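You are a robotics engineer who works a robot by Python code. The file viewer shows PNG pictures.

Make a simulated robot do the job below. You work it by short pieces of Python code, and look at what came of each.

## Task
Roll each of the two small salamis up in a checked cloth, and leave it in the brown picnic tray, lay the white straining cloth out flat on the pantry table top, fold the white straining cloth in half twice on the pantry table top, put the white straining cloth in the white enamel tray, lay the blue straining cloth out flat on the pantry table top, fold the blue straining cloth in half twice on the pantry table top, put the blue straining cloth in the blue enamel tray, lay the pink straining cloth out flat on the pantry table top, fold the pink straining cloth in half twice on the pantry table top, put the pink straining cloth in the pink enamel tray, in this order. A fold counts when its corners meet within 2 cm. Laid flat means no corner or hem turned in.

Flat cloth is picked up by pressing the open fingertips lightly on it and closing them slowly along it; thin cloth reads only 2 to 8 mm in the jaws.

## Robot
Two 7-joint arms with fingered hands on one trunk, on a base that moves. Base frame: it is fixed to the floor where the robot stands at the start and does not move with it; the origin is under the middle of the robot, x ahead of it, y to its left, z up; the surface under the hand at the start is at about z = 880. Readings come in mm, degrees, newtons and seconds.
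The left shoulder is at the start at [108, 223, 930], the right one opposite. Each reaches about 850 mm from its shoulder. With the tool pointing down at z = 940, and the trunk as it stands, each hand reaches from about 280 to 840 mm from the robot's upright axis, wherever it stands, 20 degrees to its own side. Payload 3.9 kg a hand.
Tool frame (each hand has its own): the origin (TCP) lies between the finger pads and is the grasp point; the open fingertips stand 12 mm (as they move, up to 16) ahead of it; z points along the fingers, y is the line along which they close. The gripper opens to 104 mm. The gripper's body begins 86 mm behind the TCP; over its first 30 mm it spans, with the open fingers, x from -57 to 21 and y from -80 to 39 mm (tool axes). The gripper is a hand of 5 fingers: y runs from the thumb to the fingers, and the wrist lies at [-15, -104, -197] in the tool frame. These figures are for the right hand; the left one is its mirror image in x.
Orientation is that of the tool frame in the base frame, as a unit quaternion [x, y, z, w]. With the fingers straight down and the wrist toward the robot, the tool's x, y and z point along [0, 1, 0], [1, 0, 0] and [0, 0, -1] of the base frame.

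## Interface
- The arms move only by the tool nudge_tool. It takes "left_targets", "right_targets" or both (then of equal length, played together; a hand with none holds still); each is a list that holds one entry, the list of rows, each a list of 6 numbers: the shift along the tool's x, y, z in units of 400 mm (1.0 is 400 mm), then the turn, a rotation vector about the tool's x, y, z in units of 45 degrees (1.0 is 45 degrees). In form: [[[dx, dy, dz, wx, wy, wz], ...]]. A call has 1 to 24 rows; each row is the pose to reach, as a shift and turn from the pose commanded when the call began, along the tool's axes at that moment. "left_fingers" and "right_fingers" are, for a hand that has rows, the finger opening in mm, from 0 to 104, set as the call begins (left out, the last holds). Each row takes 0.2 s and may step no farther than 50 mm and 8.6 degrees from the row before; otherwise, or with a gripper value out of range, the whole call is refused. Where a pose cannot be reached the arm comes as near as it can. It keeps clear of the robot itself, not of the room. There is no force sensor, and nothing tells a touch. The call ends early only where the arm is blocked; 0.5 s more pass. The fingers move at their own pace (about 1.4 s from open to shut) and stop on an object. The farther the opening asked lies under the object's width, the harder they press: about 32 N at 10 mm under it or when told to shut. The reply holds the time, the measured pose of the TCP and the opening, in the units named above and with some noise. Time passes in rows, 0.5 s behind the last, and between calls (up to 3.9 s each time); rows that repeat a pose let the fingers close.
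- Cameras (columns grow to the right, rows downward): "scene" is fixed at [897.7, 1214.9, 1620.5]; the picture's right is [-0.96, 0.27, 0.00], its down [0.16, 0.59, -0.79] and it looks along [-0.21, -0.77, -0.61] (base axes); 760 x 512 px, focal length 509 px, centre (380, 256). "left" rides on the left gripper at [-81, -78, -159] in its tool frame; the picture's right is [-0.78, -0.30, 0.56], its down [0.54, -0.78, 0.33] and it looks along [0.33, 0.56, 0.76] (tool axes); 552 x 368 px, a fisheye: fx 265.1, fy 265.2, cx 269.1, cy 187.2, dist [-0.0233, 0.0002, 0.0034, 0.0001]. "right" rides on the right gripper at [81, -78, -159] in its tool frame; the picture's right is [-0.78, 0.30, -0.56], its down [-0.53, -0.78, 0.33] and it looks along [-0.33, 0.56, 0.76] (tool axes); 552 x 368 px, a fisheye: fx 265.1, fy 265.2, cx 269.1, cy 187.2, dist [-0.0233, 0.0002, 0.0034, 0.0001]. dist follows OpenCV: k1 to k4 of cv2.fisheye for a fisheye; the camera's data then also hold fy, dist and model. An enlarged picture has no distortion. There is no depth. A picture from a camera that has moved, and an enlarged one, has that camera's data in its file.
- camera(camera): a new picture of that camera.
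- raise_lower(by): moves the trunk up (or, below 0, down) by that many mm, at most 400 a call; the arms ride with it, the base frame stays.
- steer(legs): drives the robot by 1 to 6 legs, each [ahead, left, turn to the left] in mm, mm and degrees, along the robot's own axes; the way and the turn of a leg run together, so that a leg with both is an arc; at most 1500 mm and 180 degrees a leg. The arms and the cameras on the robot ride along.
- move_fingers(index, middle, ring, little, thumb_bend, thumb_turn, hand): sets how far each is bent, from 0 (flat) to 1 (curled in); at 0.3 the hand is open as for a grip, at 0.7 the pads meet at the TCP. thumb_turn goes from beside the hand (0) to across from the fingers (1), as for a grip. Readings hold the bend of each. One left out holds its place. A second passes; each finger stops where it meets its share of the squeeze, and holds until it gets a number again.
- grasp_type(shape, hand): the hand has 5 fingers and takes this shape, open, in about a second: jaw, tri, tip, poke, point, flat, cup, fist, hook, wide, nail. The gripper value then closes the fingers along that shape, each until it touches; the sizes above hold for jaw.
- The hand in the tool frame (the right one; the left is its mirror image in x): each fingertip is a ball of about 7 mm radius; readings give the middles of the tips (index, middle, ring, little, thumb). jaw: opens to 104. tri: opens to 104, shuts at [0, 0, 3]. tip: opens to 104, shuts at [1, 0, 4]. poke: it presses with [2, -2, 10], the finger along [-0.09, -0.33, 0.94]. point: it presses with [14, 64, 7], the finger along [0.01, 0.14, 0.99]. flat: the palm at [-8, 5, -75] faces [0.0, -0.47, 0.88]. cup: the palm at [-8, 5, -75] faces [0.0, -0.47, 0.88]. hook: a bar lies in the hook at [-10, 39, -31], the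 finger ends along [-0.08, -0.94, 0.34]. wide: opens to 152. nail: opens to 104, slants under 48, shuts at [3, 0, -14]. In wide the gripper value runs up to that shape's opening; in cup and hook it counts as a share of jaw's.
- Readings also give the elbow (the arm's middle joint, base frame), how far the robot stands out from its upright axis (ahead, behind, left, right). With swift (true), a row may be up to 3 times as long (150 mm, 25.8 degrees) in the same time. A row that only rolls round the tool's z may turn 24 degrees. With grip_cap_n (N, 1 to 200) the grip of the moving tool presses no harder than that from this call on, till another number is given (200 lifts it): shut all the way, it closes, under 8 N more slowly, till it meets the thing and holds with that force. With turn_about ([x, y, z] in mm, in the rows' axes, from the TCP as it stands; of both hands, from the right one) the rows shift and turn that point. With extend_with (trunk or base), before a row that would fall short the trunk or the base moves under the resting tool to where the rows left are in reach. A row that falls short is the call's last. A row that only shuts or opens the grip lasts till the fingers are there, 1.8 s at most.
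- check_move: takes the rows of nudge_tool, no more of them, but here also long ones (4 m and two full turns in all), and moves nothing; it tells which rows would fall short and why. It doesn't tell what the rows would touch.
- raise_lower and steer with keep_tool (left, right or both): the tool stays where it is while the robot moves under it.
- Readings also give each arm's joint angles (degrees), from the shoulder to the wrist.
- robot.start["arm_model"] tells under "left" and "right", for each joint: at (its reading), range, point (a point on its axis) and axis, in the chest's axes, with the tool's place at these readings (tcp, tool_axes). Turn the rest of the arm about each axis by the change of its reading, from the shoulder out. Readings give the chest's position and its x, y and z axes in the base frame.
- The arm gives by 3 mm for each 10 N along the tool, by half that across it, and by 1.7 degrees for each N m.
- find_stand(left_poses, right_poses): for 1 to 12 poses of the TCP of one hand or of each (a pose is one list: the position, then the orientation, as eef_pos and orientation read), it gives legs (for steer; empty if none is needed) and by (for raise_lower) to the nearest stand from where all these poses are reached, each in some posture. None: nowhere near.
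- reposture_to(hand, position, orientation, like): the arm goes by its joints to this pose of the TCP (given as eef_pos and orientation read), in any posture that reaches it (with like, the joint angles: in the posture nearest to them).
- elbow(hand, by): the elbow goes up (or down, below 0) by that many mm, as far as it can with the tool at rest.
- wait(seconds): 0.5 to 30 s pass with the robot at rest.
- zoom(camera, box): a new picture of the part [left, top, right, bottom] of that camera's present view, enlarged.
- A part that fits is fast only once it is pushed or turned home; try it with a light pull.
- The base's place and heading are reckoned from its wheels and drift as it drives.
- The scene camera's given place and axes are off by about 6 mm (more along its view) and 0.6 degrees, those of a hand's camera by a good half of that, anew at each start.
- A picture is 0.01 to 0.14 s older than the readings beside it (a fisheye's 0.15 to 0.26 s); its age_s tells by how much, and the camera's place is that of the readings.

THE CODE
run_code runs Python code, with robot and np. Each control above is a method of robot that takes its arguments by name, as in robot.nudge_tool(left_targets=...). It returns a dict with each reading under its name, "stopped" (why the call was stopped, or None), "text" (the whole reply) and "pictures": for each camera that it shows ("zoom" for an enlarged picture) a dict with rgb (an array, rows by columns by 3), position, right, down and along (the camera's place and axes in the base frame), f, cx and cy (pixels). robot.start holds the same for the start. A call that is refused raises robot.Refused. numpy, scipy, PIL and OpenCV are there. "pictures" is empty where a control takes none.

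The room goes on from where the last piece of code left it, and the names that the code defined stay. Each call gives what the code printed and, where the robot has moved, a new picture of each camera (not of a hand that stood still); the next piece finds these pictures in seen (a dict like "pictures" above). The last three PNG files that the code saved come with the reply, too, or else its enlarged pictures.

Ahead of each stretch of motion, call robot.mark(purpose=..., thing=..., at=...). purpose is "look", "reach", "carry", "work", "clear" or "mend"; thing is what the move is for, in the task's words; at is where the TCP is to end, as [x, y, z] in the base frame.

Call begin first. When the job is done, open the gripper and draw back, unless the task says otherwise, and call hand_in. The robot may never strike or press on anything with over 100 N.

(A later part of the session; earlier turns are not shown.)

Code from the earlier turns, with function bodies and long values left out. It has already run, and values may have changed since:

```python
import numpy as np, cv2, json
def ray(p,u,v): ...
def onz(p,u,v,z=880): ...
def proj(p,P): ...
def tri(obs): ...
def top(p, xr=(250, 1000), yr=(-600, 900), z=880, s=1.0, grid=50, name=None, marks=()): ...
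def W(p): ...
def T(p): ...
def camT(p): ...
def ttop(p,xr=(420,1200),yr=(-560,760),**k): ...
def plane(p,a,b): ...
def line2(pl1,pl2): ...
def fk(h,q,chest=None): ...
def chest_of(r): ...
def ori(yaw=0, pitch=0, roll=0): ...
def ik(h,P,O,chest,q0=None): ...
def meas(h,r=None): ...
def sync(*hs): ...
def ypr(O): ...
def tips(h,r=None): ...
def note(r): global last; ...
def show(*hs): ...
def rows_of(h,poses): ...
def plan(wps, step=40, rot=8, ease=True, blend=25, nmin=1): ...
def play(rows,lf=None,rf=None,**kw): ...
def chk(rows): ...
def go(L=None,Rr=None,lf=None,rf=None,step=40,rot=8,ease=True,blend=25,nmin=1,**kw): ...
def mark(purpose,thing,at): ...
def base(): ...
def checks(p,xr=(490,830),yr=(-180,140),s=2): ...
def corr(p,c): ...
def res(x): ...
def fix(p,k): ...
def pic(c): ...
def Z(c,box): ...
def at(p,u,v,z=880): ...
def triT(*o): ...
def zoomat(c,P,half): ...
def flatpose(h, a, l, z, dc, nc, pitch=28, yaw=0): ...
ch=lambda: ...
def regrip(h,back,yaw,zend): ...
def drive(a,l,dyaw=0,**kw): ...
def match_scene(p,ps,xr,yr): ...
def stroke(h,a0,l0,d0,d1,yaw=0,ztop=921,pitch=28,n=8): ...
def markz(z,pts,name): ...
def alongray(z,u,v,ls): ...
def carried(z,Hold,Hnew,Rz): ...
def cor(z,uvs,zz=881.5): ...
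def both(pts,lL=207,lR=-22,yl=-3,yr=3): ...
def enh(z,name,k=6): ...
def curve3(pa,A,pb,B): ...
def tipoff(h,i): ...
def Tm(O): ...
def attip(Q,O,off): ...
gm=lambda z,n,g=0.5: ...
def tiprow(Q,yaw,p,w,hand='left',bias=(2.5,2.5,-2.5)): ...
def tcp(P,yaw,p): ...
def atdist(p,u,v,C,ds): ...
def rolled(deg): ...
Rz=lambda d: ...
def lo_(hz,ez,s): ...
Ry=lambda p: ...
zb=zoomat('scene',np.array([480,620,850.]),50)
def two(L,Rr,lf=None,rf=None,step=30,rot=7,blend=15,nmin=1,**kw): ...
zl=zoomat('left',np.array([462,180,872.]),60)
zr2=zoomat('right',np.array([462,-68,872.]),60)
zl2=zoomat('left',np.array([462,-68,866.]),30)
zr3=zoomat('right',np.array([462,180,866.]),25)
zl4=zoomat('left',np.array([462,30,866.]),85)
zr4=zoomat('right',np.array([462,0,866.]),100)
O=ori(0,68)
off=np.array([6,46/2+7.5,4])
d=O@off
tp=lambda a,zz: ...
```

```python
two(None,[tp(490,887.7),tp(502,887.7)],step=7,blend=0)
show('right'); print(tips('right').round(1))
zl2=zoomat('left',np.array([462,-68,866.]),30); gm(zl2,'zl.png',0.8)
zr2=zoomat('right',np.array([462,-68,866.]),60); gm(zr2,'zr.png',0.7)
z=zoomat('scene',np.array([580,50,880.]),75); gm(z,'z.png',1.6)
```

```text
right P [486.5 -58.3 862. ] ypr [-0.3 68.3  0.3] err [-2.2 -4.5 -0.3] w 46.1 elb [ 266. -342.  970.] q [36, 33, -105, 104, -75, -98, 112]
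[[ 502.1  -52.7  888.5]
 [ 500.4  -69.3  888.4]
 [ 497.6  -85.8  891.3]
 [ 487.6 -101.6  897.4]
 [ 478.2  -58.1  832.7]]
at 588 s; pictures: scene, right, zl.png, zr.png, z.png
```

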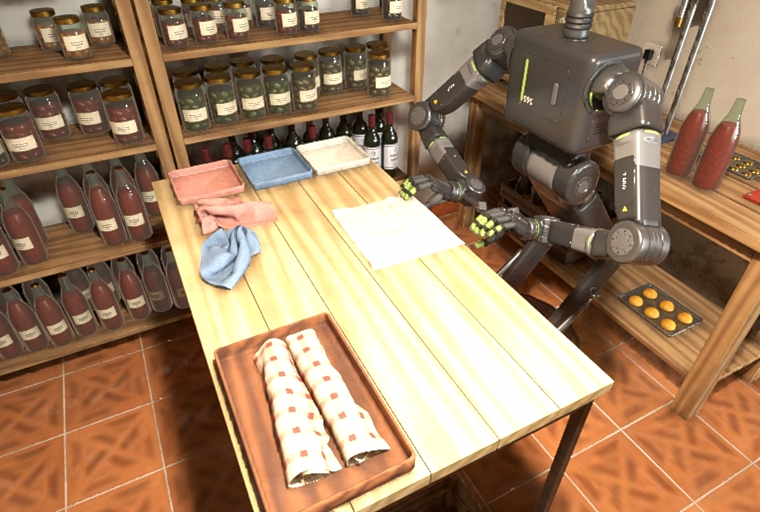

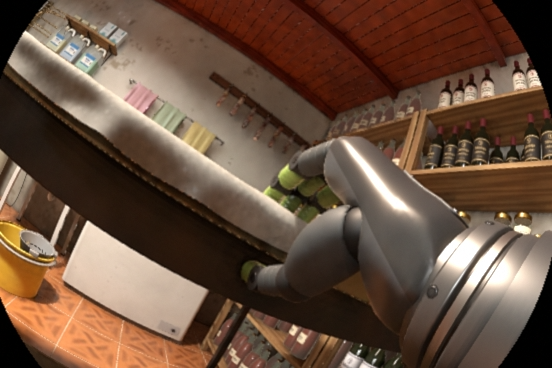

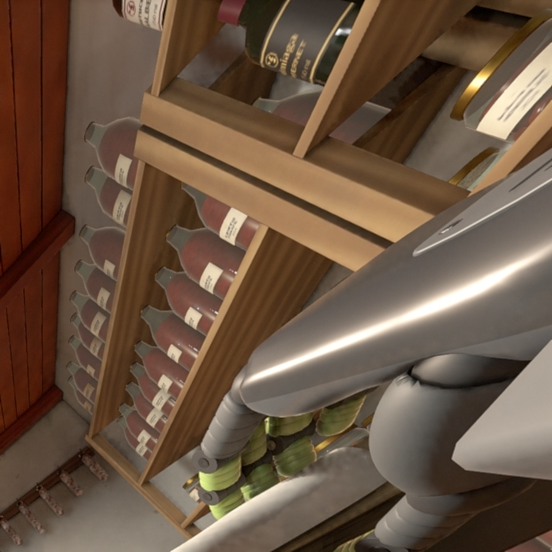

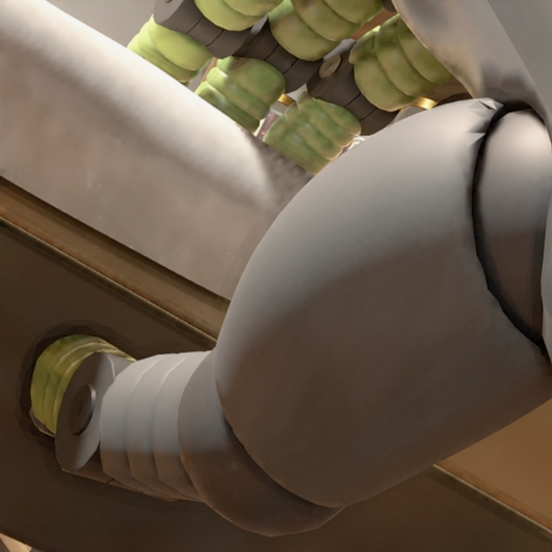

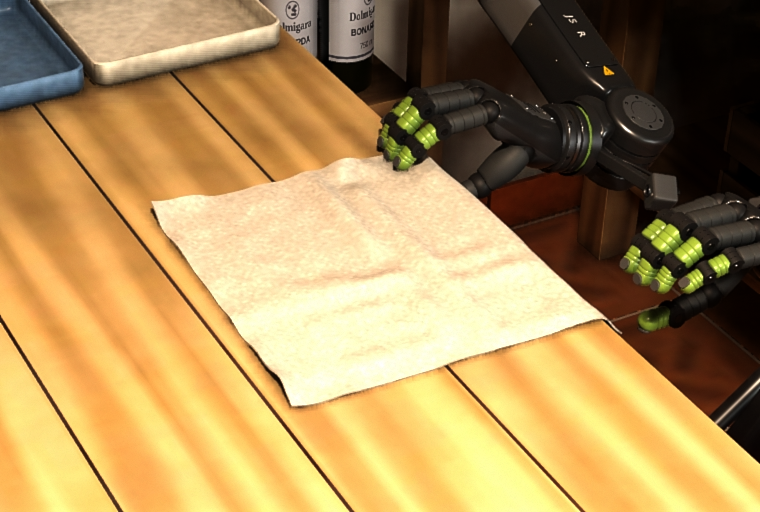

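```python
O=ori(0,72)
mark('reach','white straining cloth, near corners',(472,57,875))
two([((440,179,874),O),((474,179,874),O)],[((486,-60,869),ori(0,69)),((474,-65,872),O)],step=14,blend=4)
show(); print(tips('left').round(1)); print(tips('right').round(1))
zl2=zoomat('left',np.array([462,-68,866.]),30); gm(zl2,'zl.png',0.8)
zr3=zoomat('right',np.array([462,180,866.]),25); gm(zr3,'zr.png',0.8)
z1=zoomat('scene',np.array([465,190,875.]),22); gm(z1,'z.png',1.0)
```

```text
left P [472.7 180.3 873.3] ypr [ 0.1 71.8  0.3] err [ 2.6  3.3 -0.3] w 41.2 elb [226. 461. 977.] q [28, 40, -97, 107, -85, -94, 114]
right P [474.8 -64.5 873.8] ypr [-0.4 71.8  0.1] err [-1.  -3.7  0.4] w 46.1 elb [ 252. -350.  969.] q [33, 34, -103, 105, -81, -98, 111]
[[484.9 173.7 897.5]
 [484.7 190.7 897.9]
 [480.9 207.8 900. ]
 [469.8 222.6 904.7]
 [466.2 179.8 844.7]]
[[ 488.8  -58.8  901.2]
 [ 487.1  -75.4  901.1]
 [ 484.   -91.9  903.8]
 [ 473.7 -107.7  909.4]
 [ 468.4  -64.4  844. ]]
at 590 s; pictures: scene, right, left, zl.png, zr.png, z.png
```

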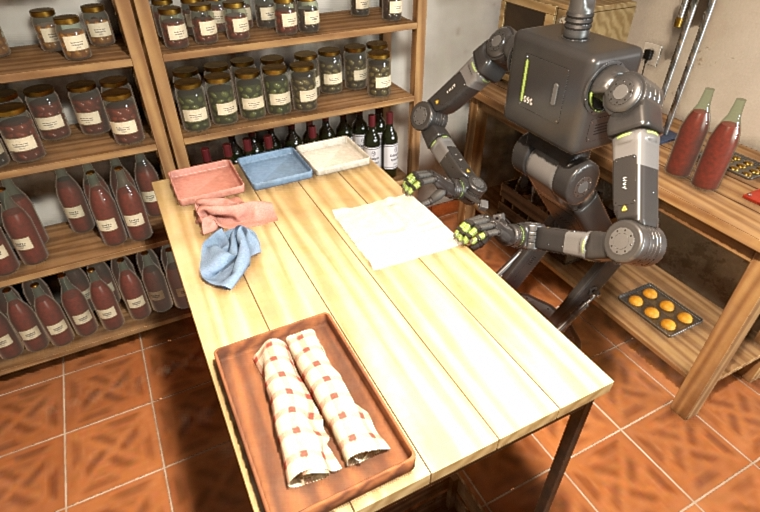

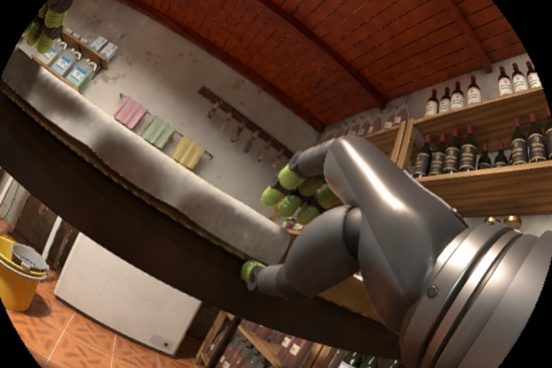

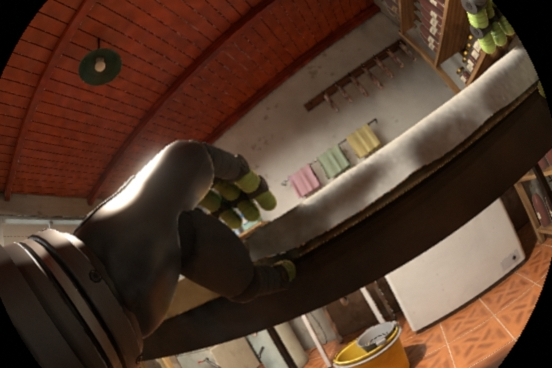

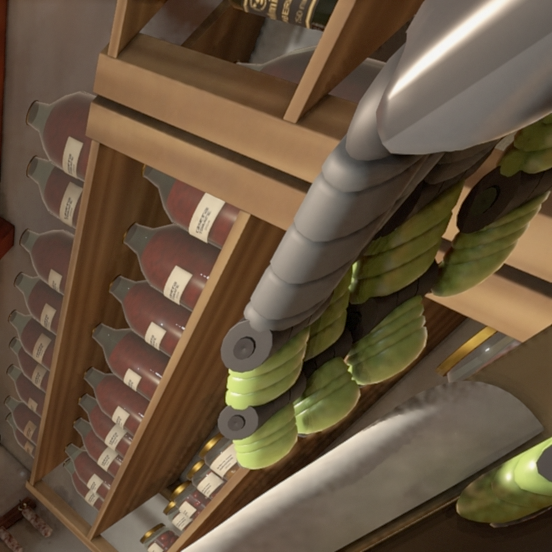

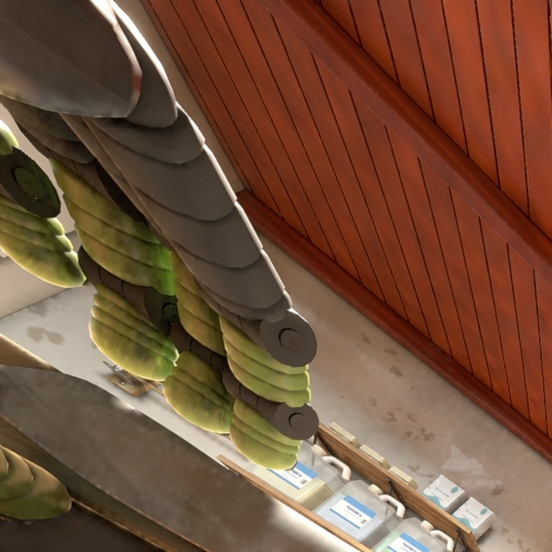

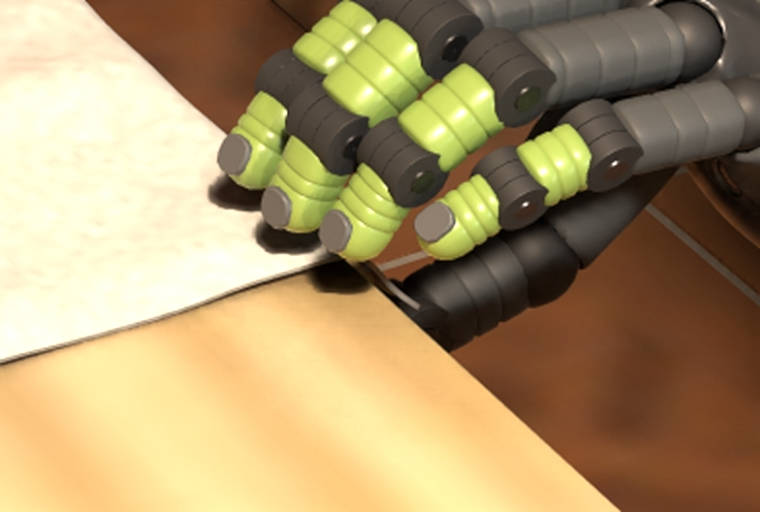

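```python
def onl(p,u,v,l):
    A=at(p,u,v,870.); B=at(p,u,v,860.); t=(l-A[1])/(B[1]-A[1]); return (A+t*(B-A)).round(1)
zr2=zoomat('right',np.array([464,-68,862.]),40); gm(zr2,'zr.png',0.6)
for uv in [(541,420),(525,400),(505,388),(485,382)]: print(onl(zl2,*uv,-80))
print('thumb R seen by left', onl(zl2,478,501,-64.4))
```

```text
[466.7 -80.  856. ]
[464.8 -80.  862.9]
[464.6 -80.  868.6]
[465.4 -80.  873.2]
thumb R seen by left [471.8 -64.4 844.9]
at 590 s; pictures: zr.png
```

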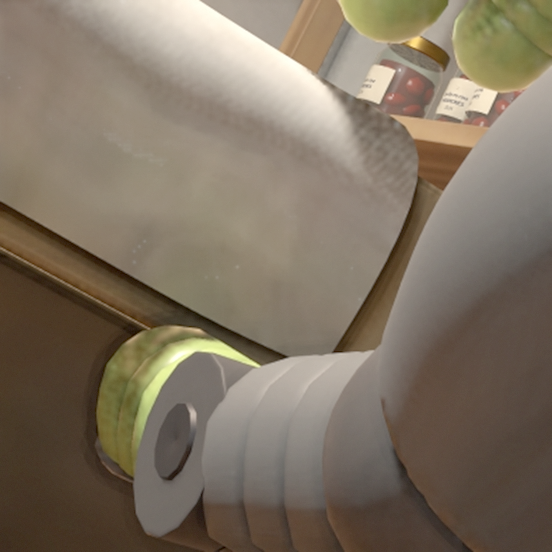

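```python
BR=np.array([-1.0,-3.7,0.4]); BL=np.array([2.8,3.0,-0.3])
tl=lambda a,zz:((a+6.5,179.5,zz+28.6),O); tr=lambda a,zz:((a+6.4,-64.5,zz+29.8),O)
two([tl(465.5,850),tl(463.5,856),tl(461,863),tl(461,866)],[tr(467.5,850),tr(460,856),tr(455,863),tr(455,866)],step=5,blend=2)
print(tips('left')[4].round(1),tips('right')[4].round(1))
zl2=zoomat('left',np.array([462,-68,866.]),30); gm(zl2,'zl.png',0.8)
zr3=zoomat('right',np.array([462,180,866.]),25); gm(zr3,'zr.png',0.6)
zr2=zoomat('right',np.array([460,-68,872.]),40); gm(zr2,'zr2.png',0.6)
```

```text
[462.  179.7 866.4] [454.8 -64.2 864. ]
at 591 s; pictures: scene, right, left, zl.png, zr.png, zr2.png
```

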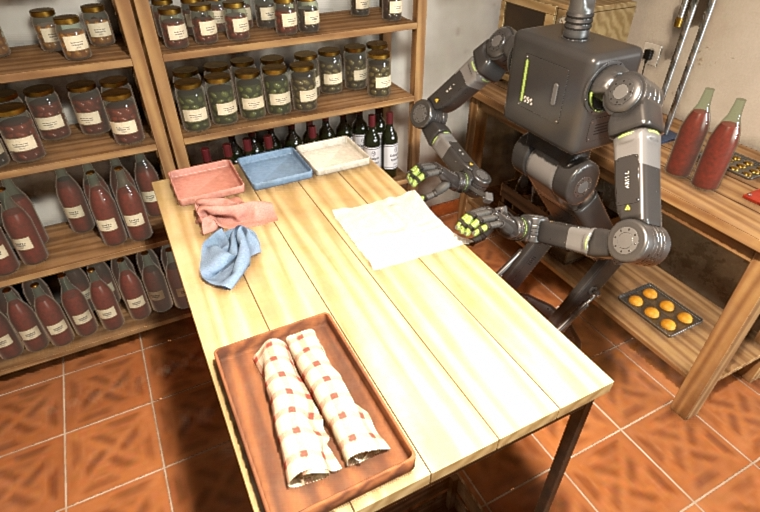

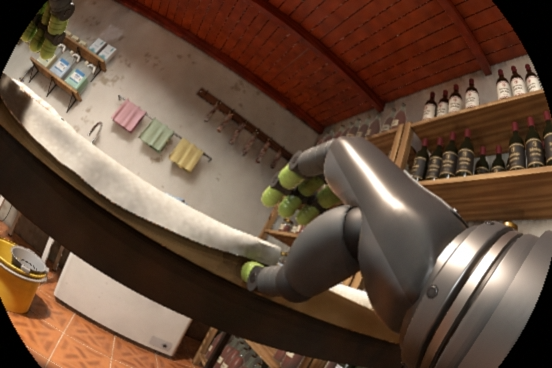

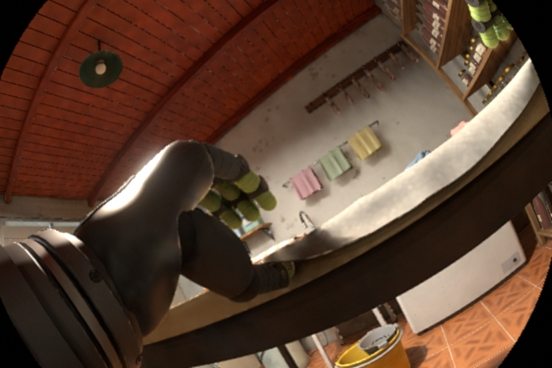

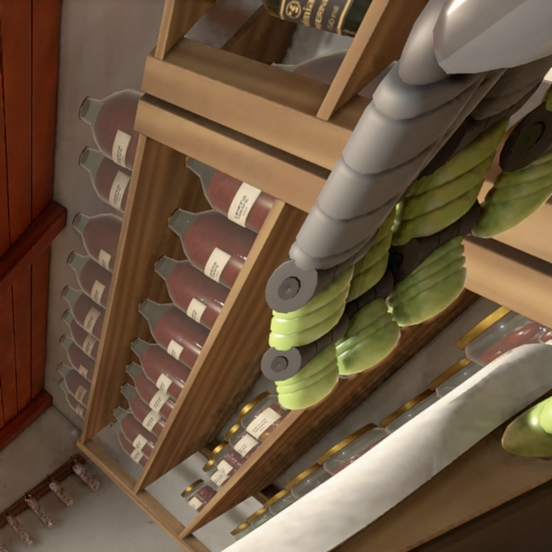

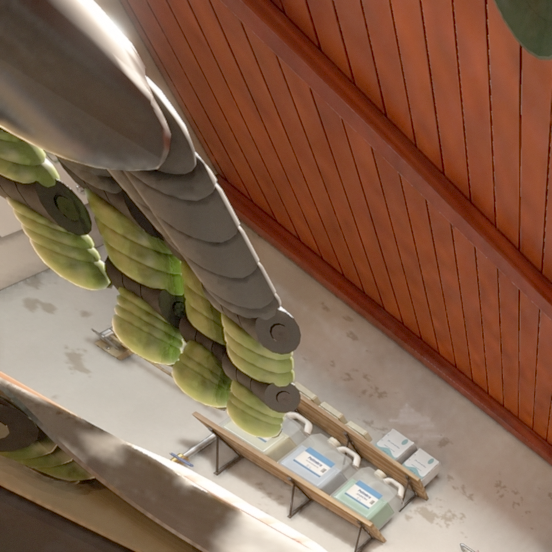

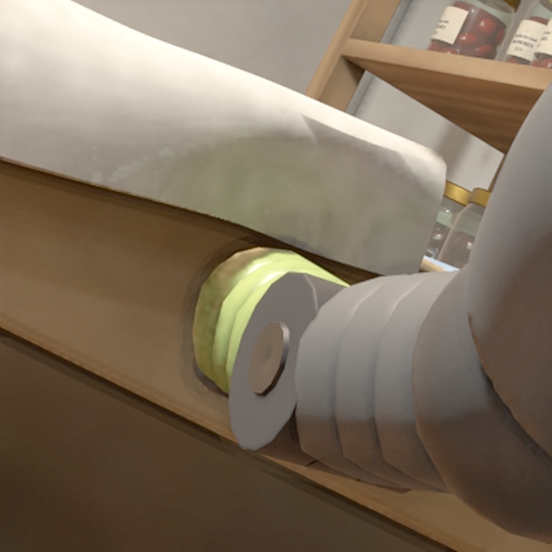

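```python
z=zoomat('scene',np.array([470,-70,880.]),20); gm(z,'z.png',1.3)
zl2=Z('left',[492,30,552,90]); gm(zl2,'zl.png',0.8)
z1=zoomat('scene',np.array([465,190,875.]),22); gm(z1,'z1.png',1.0)
```

```text
at 591 s; pictures: z.png, zl.png, z1.png
```

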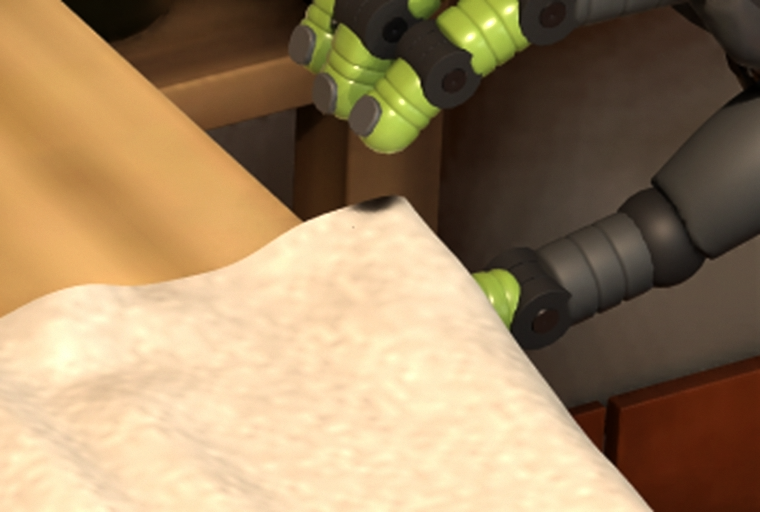

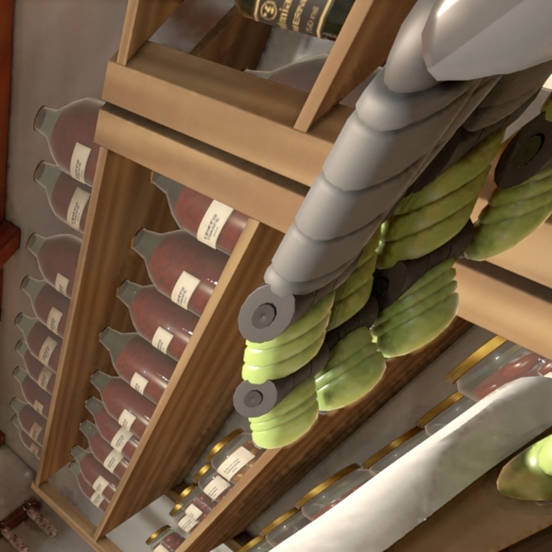

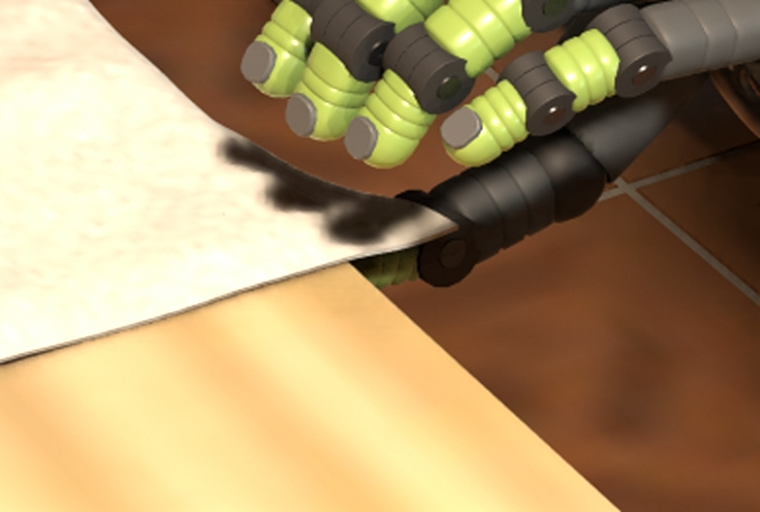

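```python
print('arch',triT((z,404,197),(zr2,445,160)), onl(z,404,197,-80), onl(zr2,445,160,-80))
for uv in [(300,250),(340,263),(400,273)]:
    print([onl(zr2,*uv,l) for l in (-55,-60,-65,-70)])
print([onl(zl2,551,402,l) for l in (-55,-60,-65,-70)])
print('NL',onl(z1,458,226,194))
print(tips('right').round(1))
```

```text
arch (array([458.5, -79.7, 889.1]), [1.8, 1.8]) [458.5 -80.  886.9] [457.3 -80.  890.5]
[array([430.5, -55. , 872.8]), array([440.6, -60. , 873.1]), array([450.7, -65. , 873.3]), array([460.8, -70. , 873.6])]
[array([422. , -55. , 873.3]), array([431.5, -60. , 873.6]), array([441. , -65. , 873.9]), array([450.5, -70. , 874.2])]
[array([411.4, -55. , 874.7]), array([420.2, -60. , 875. ]), array([429. , -65. , 875.4]), array([437.7, -70. , 875.8])]
[array([436.4, -55. , 879.3]), array([441.2, -60. , 879.6]), array([446. , -65. , 879.9]), array([450.8, -70. , 880.2])]
NL [448.3 194.  880.1]
[[ 475.5  -59.1  922.2]
 [ 473.8  -75.7  922.1]
 [ 470.7  -92.1  924.8]
 [ 460.3 -107.9  930.4]
 [ 454.8  -64.2  864. ]]
at 591 s; pictures: none, as the robot has not moved
```

```python
two(None,[tr(452,872),tr(453,879),tr(465,879)],step=6,blend=2)
print(tips('right')[4].round(1))
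z=zoomat('scene',np.array([470,-70,880.]),20); gm(z,'z.png',1.3)
zr2=zoomat('right',np.array([460,-68,885.]),40); gm(zr2,'zr2.png',0.6)
```

```text
[463.4 -64.4 878.8]
at 593 s; pictures: scene, right, z.png, zr2.png
```

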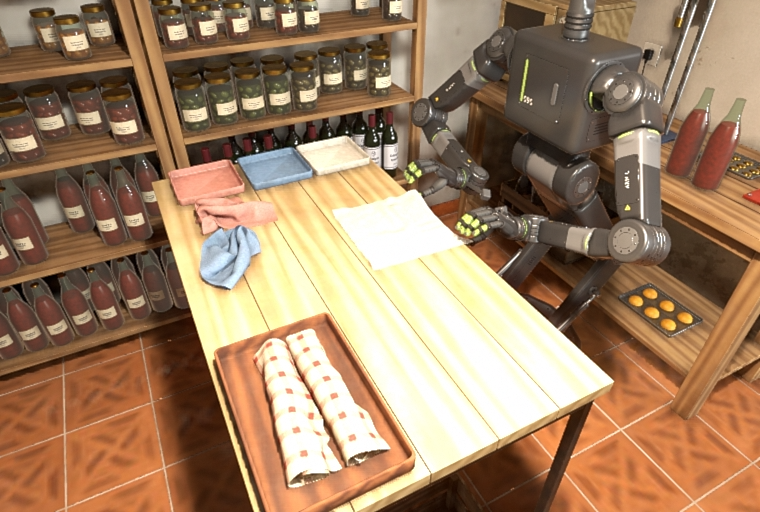

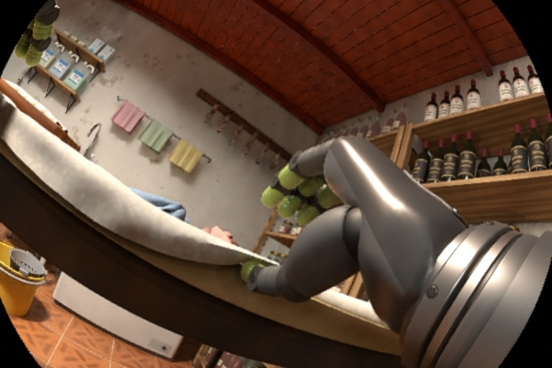

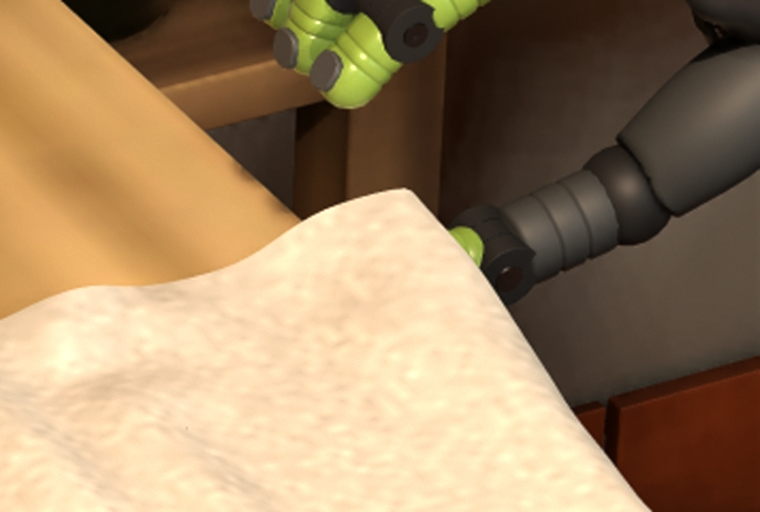

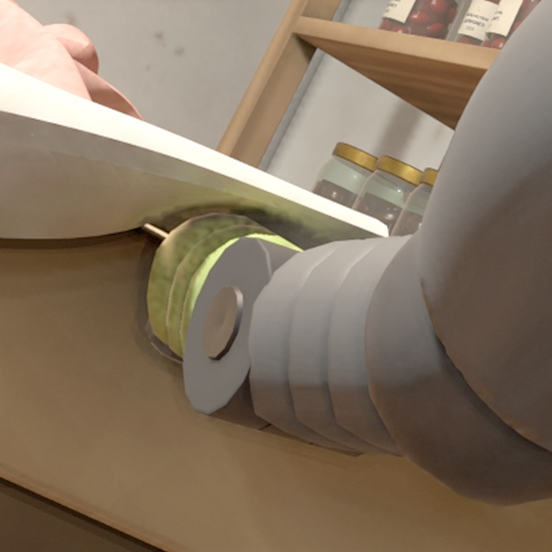

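```python
mark('mend','white straining cloth, near right corner',(474,-25,874))
trl=lambda a,l,zz:((a+6.4,l,zz+29.8),O)
two([((467,179.5,892),O),((466,179.5,889),O),((466,179.5,889),O),((466,179.5,889),O)],[trl(452,-64.5,872),trl(450,-58,858),trl(458,-42,845),trl(468.5,-28,843)],lf=0,step=9,blend=3,grip_cap_n=13)
show(); print(tips('left').round(1)); print(tips('right')[4].round(1))
z1=zoomat('scene',np.array([465,190,875.]),22); gm(z1,'z1.png',1.0)
zl2=zoomat('left',np.array([462,-30,866.]),45); gm(zl2,'zl.png',0.7)
zr2=zoomat('right',np.array([460,-45,865.]),70); gm(zr2,'zr2.png',0.6)
```

```text
left P [464.3 177.8 889.2] ypr [ 0.  71.7  0.3] err [ 1.1  1.3 -0.1] w 0.1 elb [221. 468. 979.] q [28, 42, -97, 111, -85, -94, 111]
right P [475.2 -27.7 872.4] ypr [-0.5 71.9  0.1] err [-0.7 -3.4  0. ] w 46.6 elb [ 243. -324.  946.] q [29, 29, -98, 102, -83, -95, 108]
[[468.8 171.1 889.7]
 [468.9 188.3 889.7]
 [465.4 204.6 889.3]
 [452.8 221.5 895.4]
 [465.4 178.  876.7]]
[468.6 -27.2 841.6]
at 597 s; pictures: scene, right, left, z1.png, zl.png, zr2.png
```

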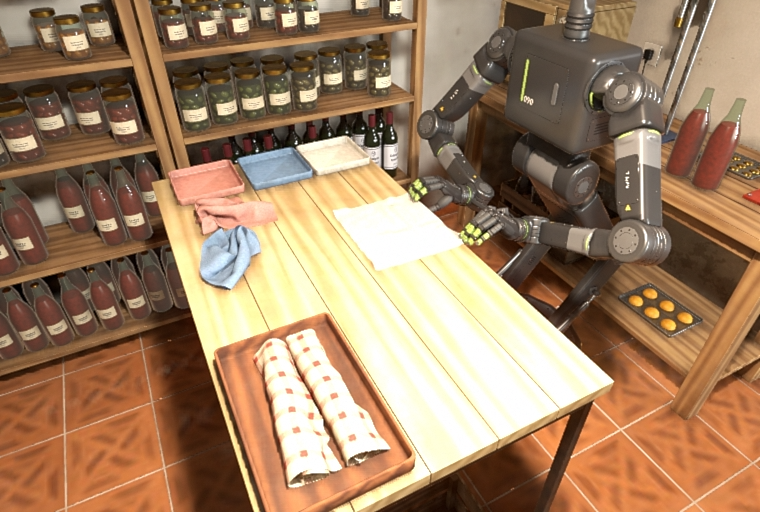

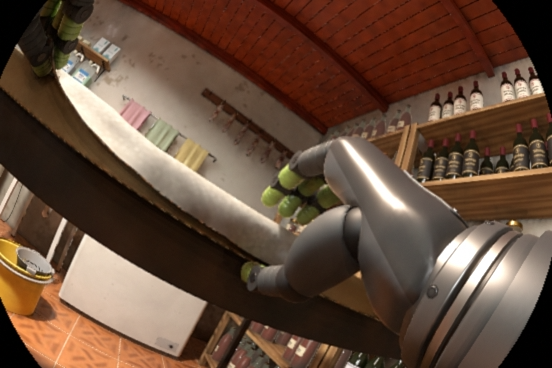

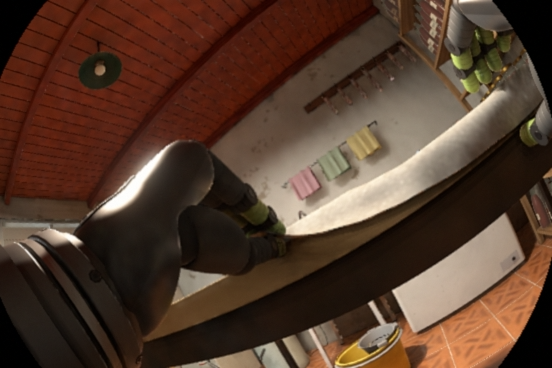

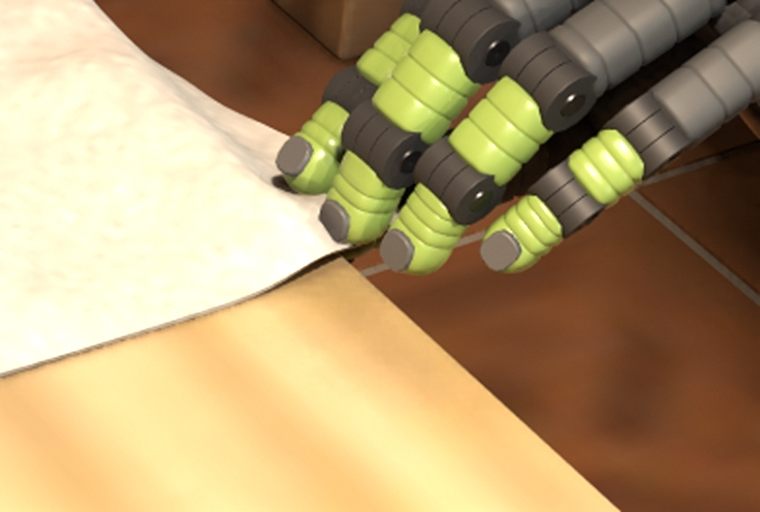

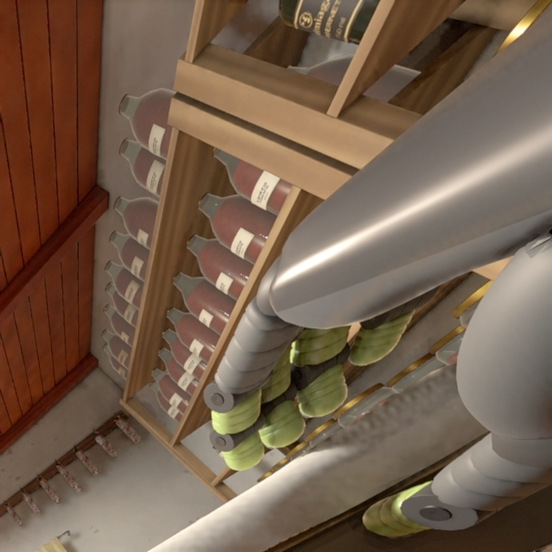

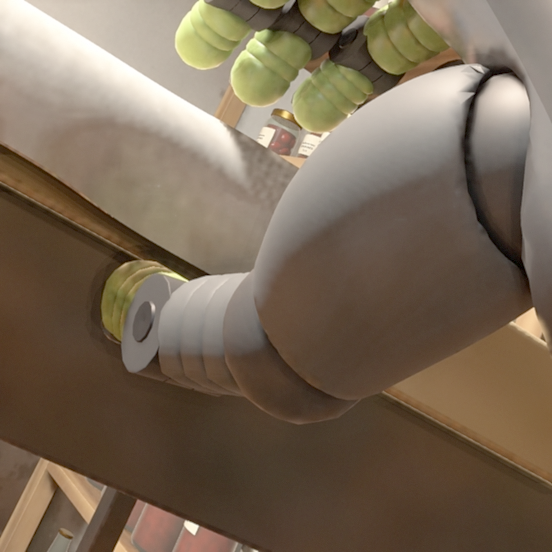

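```python
def thR(a,l,zz,yaw,w=46,p=72):
    O=ori(yaw,p); return (np.array([a,l,zz])-O@np.array([0,-(w/2+7.5),3.2]),O)
two(None,[thR(468,0,843,12),thR(468,32,844,22),thR(467.5,32,858,22),thR(467,22,866,20)],step=14,rot=6,blend=3)
print(tips('right')[4].round(1)); show('right')
zl2=zoomat('left',np.array([462,10,866.]),45); gm(zl2,'zl.png',0.7)
zr2=zoomat('right',np.array([460,10,868.]),70); gm(zr2,'zr2.png',0.6)
```

```text
[463.5  24.3 861.8]
right P [471.2  26.1 894.4] ypr [19.7 71.7  0. ] err [-2.8 -1.8 -1.2] w 47.8 elb [ 273. -341.  976.] q [37, 33, -104, 108, -84, -81, 115]
at 604 s; pictures: scene, right, zl.png, zr2.png
```

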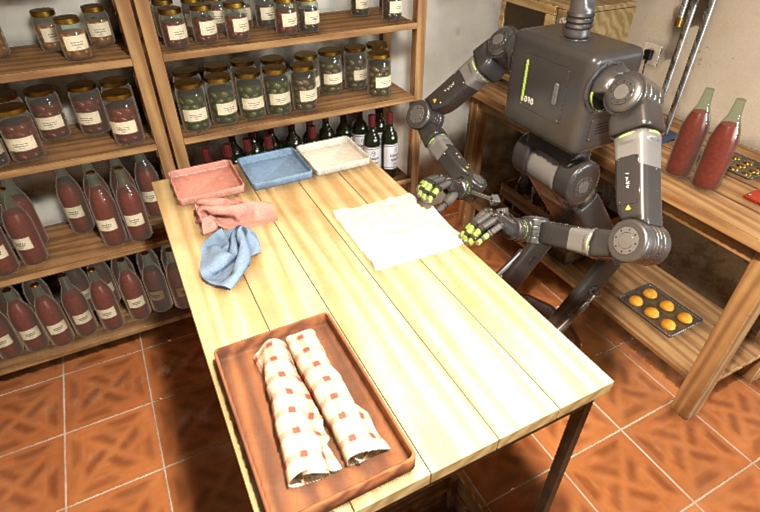

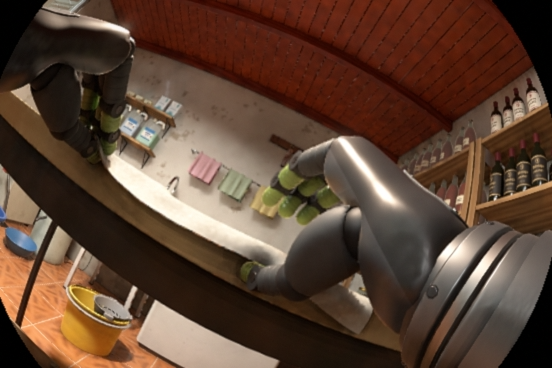

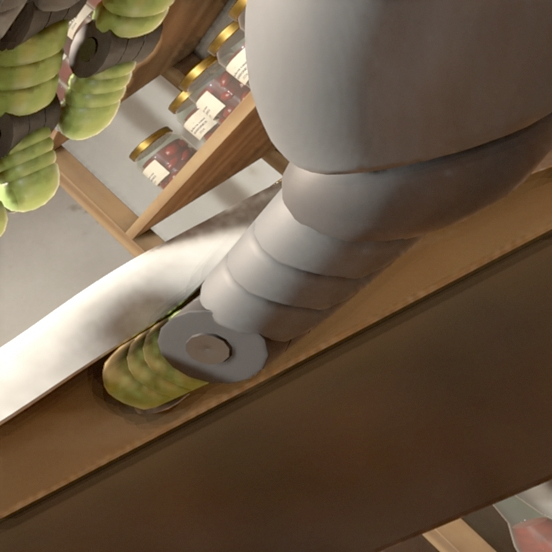

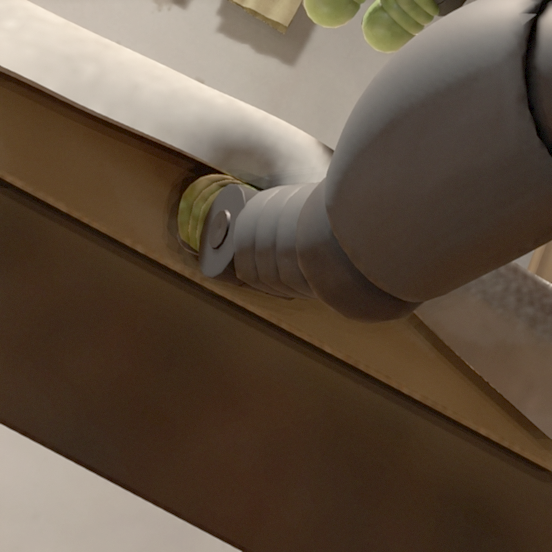

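```python
two(None,[thR(463,12,866,18),thR(462.5,-30,868,8),thR(462.5,-63,870,0)],step=12,rot=6,blend=3)
print(tips('right')[4].round(1)); show('right')
z=zoomat('scene',np.array([470,-70,880.]),20); gm(z,'z.png',1.3)
zr2=zoomat('right',np.array([460,-68,878.]),45); gm(zr2,'zr2.png',0.6)
```

```text
[463.4 -64.9 868.5]
right P [470.2 -65.5 899.3] ypr [-0.5 72.1  0.2] err [ 0.3 -6.2 -0.3] w 46.4 elb [ 241. -360.  970.] q [30, 36, -99, 111, -83, -96, 107]
at 613 s; pictures: scene, right, z.png, zr2.png
```

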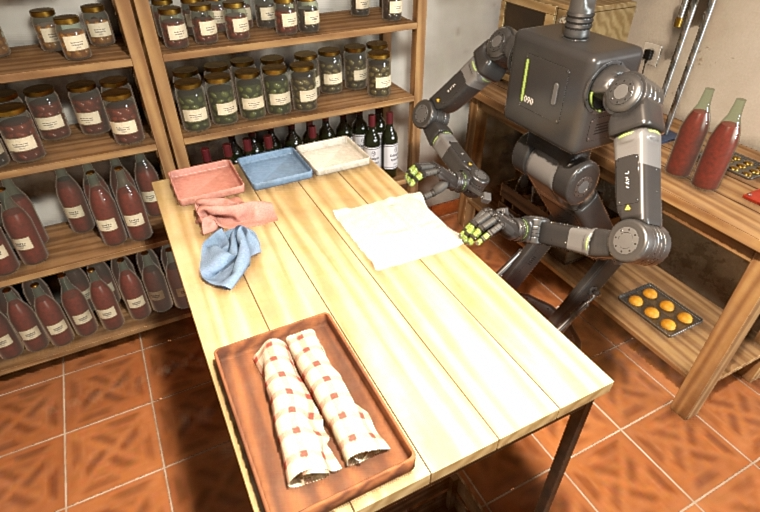

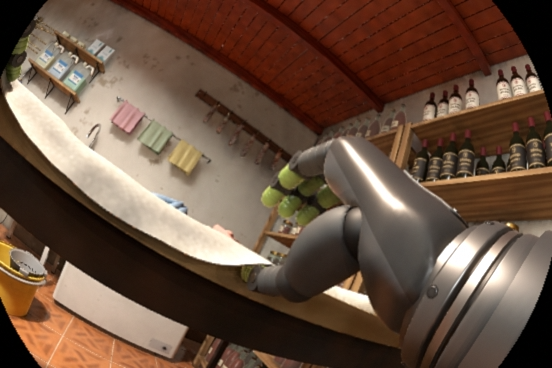

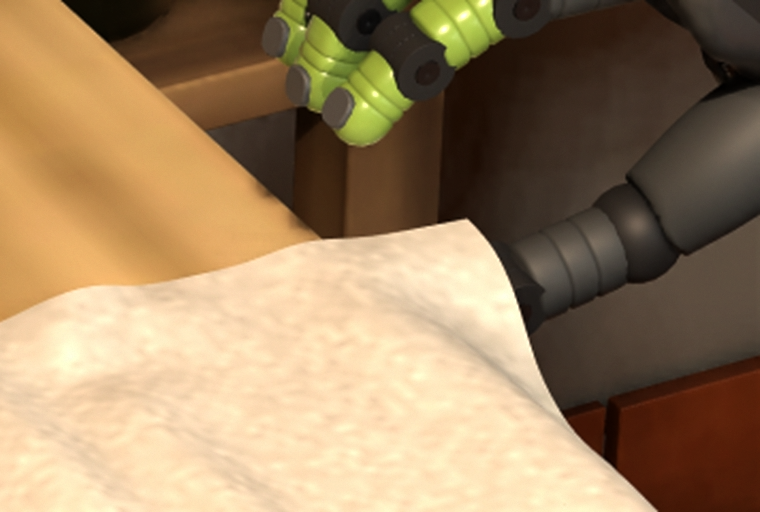

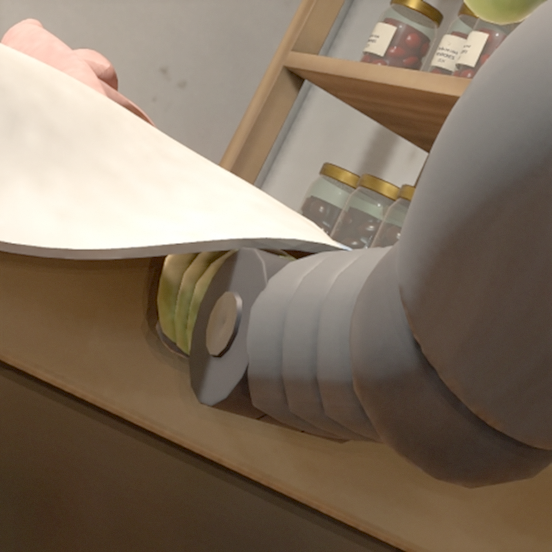

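```python
mark('reach','white straining cloth, near right corner',(463,-64,890))
two(None,[((465,-63,895),O),((463,-63,889),O)],rf=0,step=5,blend=0,grip_cap_n=13)
show(); print(tips('left').round(1)); print(tips('right').round(1))
z=zoomat('scene',np.array([580,50,880.]),75); gm(z,'z.png',1.6)
z1=zoomat('scene',np.array([460,-70,880.]),20); gm(z1,'z1.png',1.0)
zr2=zoomat('right',np.array([455,-68,882.]),45); gm(zr2,'zr2.png',0.6)
```

```text
left P [464.  177.9 889.6] ypr [-0.1 71.9  0.7] err [0.8 1.4 0.3] w 0.1 elb [219. 467. 979.] q [28, 42, -97, 111, -85, -94, 111]
right P [462.1 -62.5 889.5] ypr [-0.5 72.1  0.2] err [-1.9 -3.2  0.9] w 21.2 elb [ 237. -357.  965.] q [29, 36, -99, 109, -84, -96, 108]
[[468.  172.5 890.3]
 [469.9 188.8 887.8]
 [465.2 204.7 889.9]
 [452.5 221.5 896.1]
 [465.4 180.  879.8]]
[[ 471.   -56.9  903.8]
 [ 469.8  -73.8  904.1]
 [ 465.9  -89.7  902.2]
 [ 456.3 -105.1  911.4]
 [ 459.1  -62.7  870.2]]
at 616 s; pictures: scene, right, z.png, z1.png, zr2.png
```

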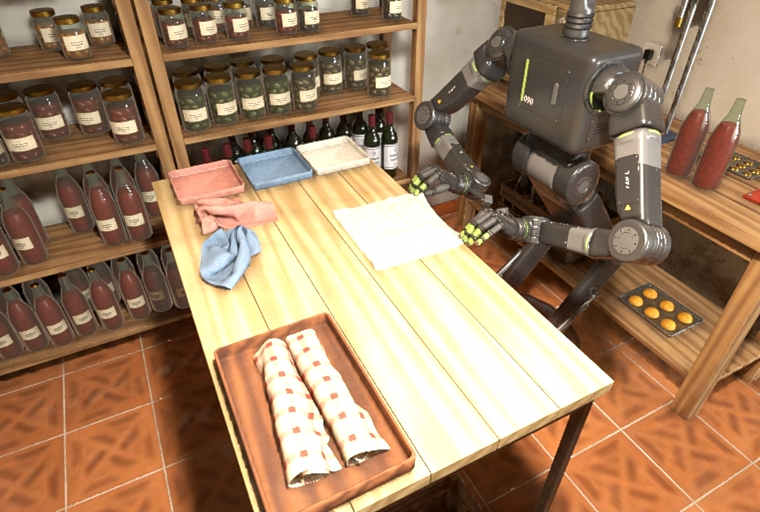

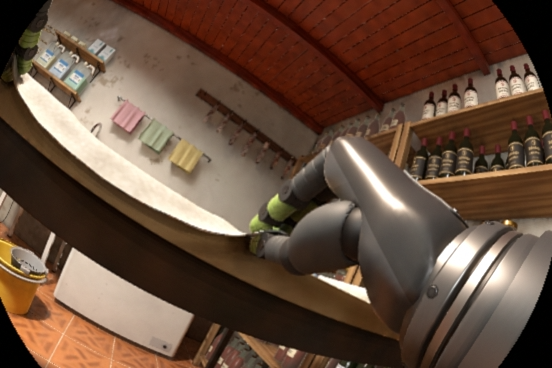

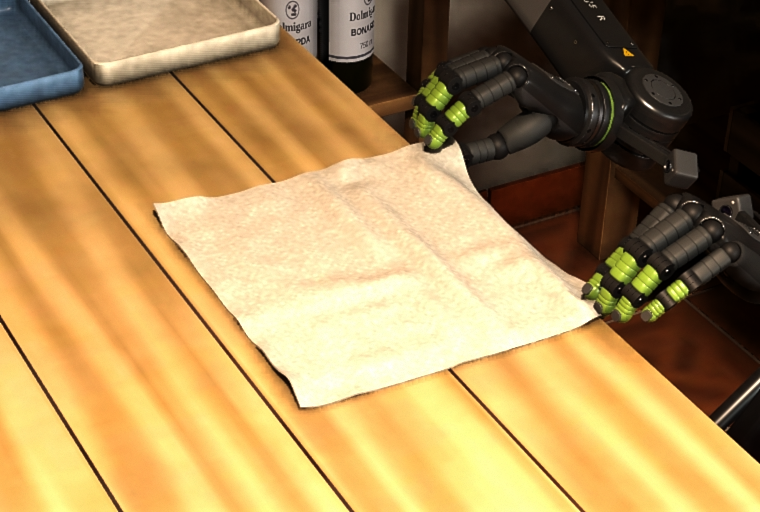

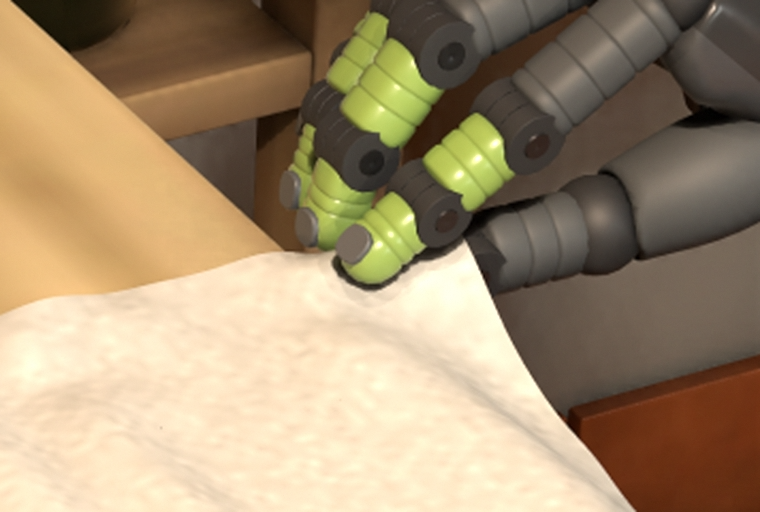

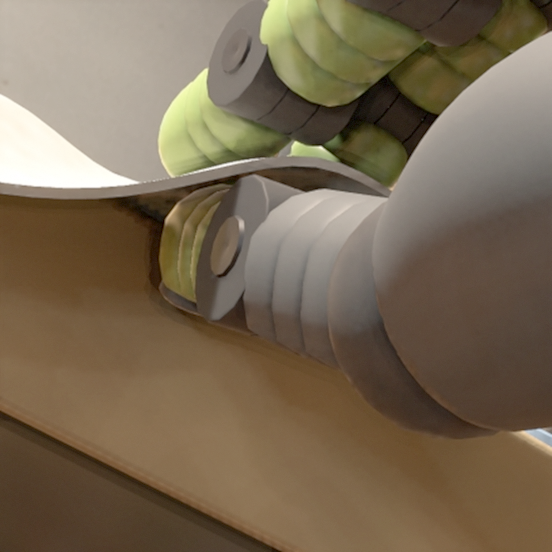

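```python
print('far',cor(z,[(300,407)],883),cor(z,[(154,205)],890))
BL=np.array([2.5,2.3,0]); BR=np.array([-1.5,-4,0.3])
def foldpts(S,E,f,zs,ps,yaw=0):
    S=np.array(S,float);E=np.array(E,float)
    return [(np.r_[S+(E-S)*fi,zi],ori(yaw,pi)) for fi,zi,pi in zip(f,zs,ps)]
f=[0.03,0.18,0.46,0.75,0.86]; zs=[914,953,965,940,925]; ps=[62,38,8,-10,-15]
SL,EL=(464,178),(691,169.5); SR,ER=(462,-62.5),(681,-72)
mark('work','white straining cloth, first fold',(686,49,903))
two(foldpts(SL,EL,f,zs,ps),foldpts(SR,ER,f,zs,ps),step=17,rot=6.5,blend=15)
show()
z=zoomat('scene',np.array([640,50,890.]),65); gm(z,'z.png',1.2)
```

```text
far [[717.1 189.3]] [[710.9 -79.6]]
left P [662.2 171.1 925.8] ypr [ -0.2 -15.1   0.7] err [5.5 2.7 0.8] w 0.1 elb [ 389.  387. 1099.] q [68, 25, -64, 79, 50, -85, 46]
right P [650.8 -71.3 924.9] ypr [ -0.4 -15.1   0.3] err [-1.1 -4.6  0.2] w 0.3 elb [ 393. -294. 1088.] q [65, 24, -61, 81, 47, -88, 47]
at 621 s; pictures: scene, right, left, z.png
```

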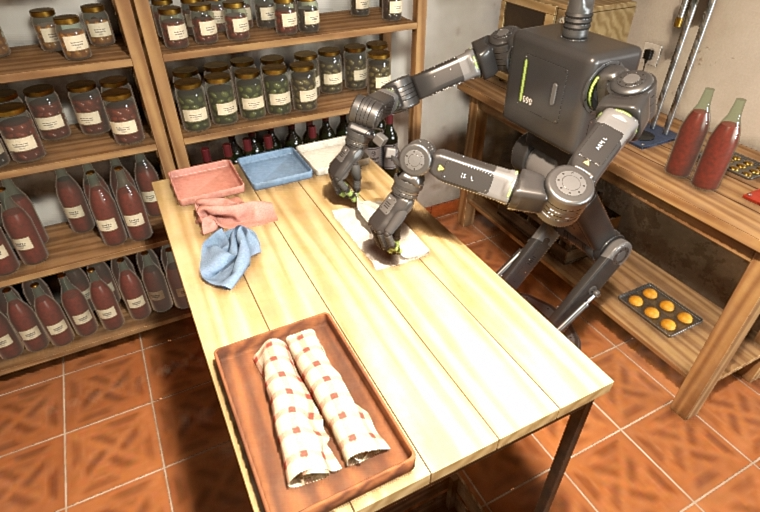

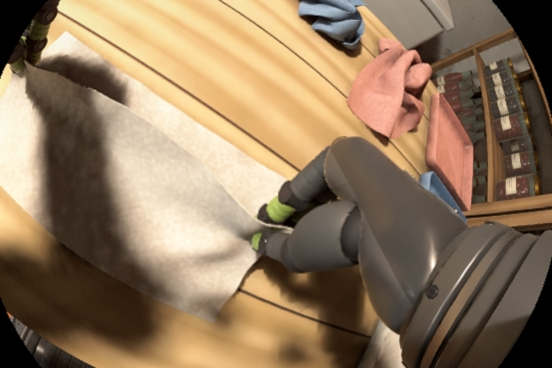

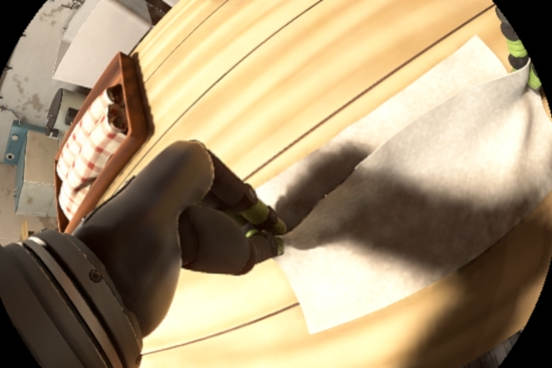

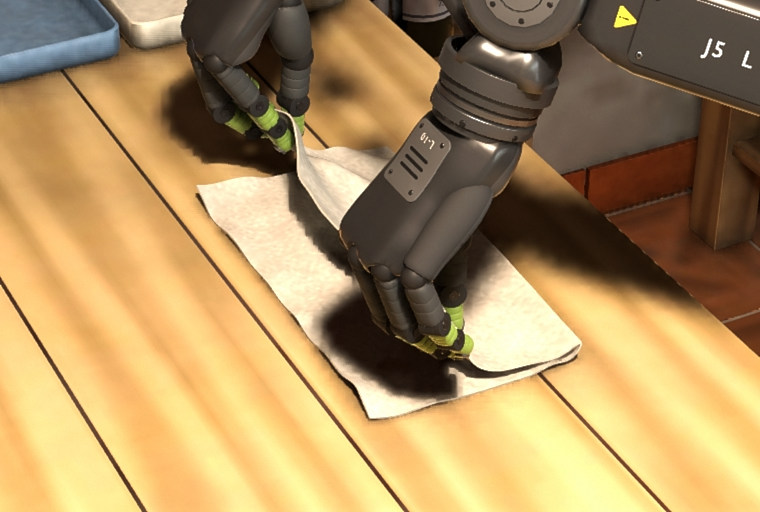

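```python
pl=fix(seen['left'],'left'); pr=fix(seen['right'],'right')
print('FL',triT((z,369,418),(pr,66,31)),'FR',triT((z,197,185),(pl,475,35)))
print('foldL',triT((z,581,348),(pl,309,333)), 'foldR',cor(pr,[(214,320)],887))
print(tips('left').round(1)); print(tips('right').round(1))
zl=zoomat('left',np.array([652,-70,925.]),30); gm(zl,'zl.png',0.9)
zr=zoomat('right',np.array([662,170,925.]),30); gm(zr,'zr.png',0.8)
```

```text
FL (array([715.8, 187.3, 882.2]), [0.4, 0.4]) FR (array([712.4, -80.5, 890.1]), [1.2, 1.2])
foldL (array([574.5, 194.3, 891.3]), [2.1, 2.1]) foldR [[570.  -80.9]]
[[664.  166.5 921.7]
 [660.6 182.1 919.9]
 [662.3 197.9 925. ]
 [667.7 214.6 938.1]
 [654.3 172.8 923.5]]
[[ 652.1  -63.1  920.5]
 [ 652.8  -82.8  920.2]
 [ 650.6  -98.4  924.5]
 [ 655.3 -114.   935.3]
 [ 644.2  -70.8  923.5]]
at 621 s; pictures: zl.png, zr.png
```

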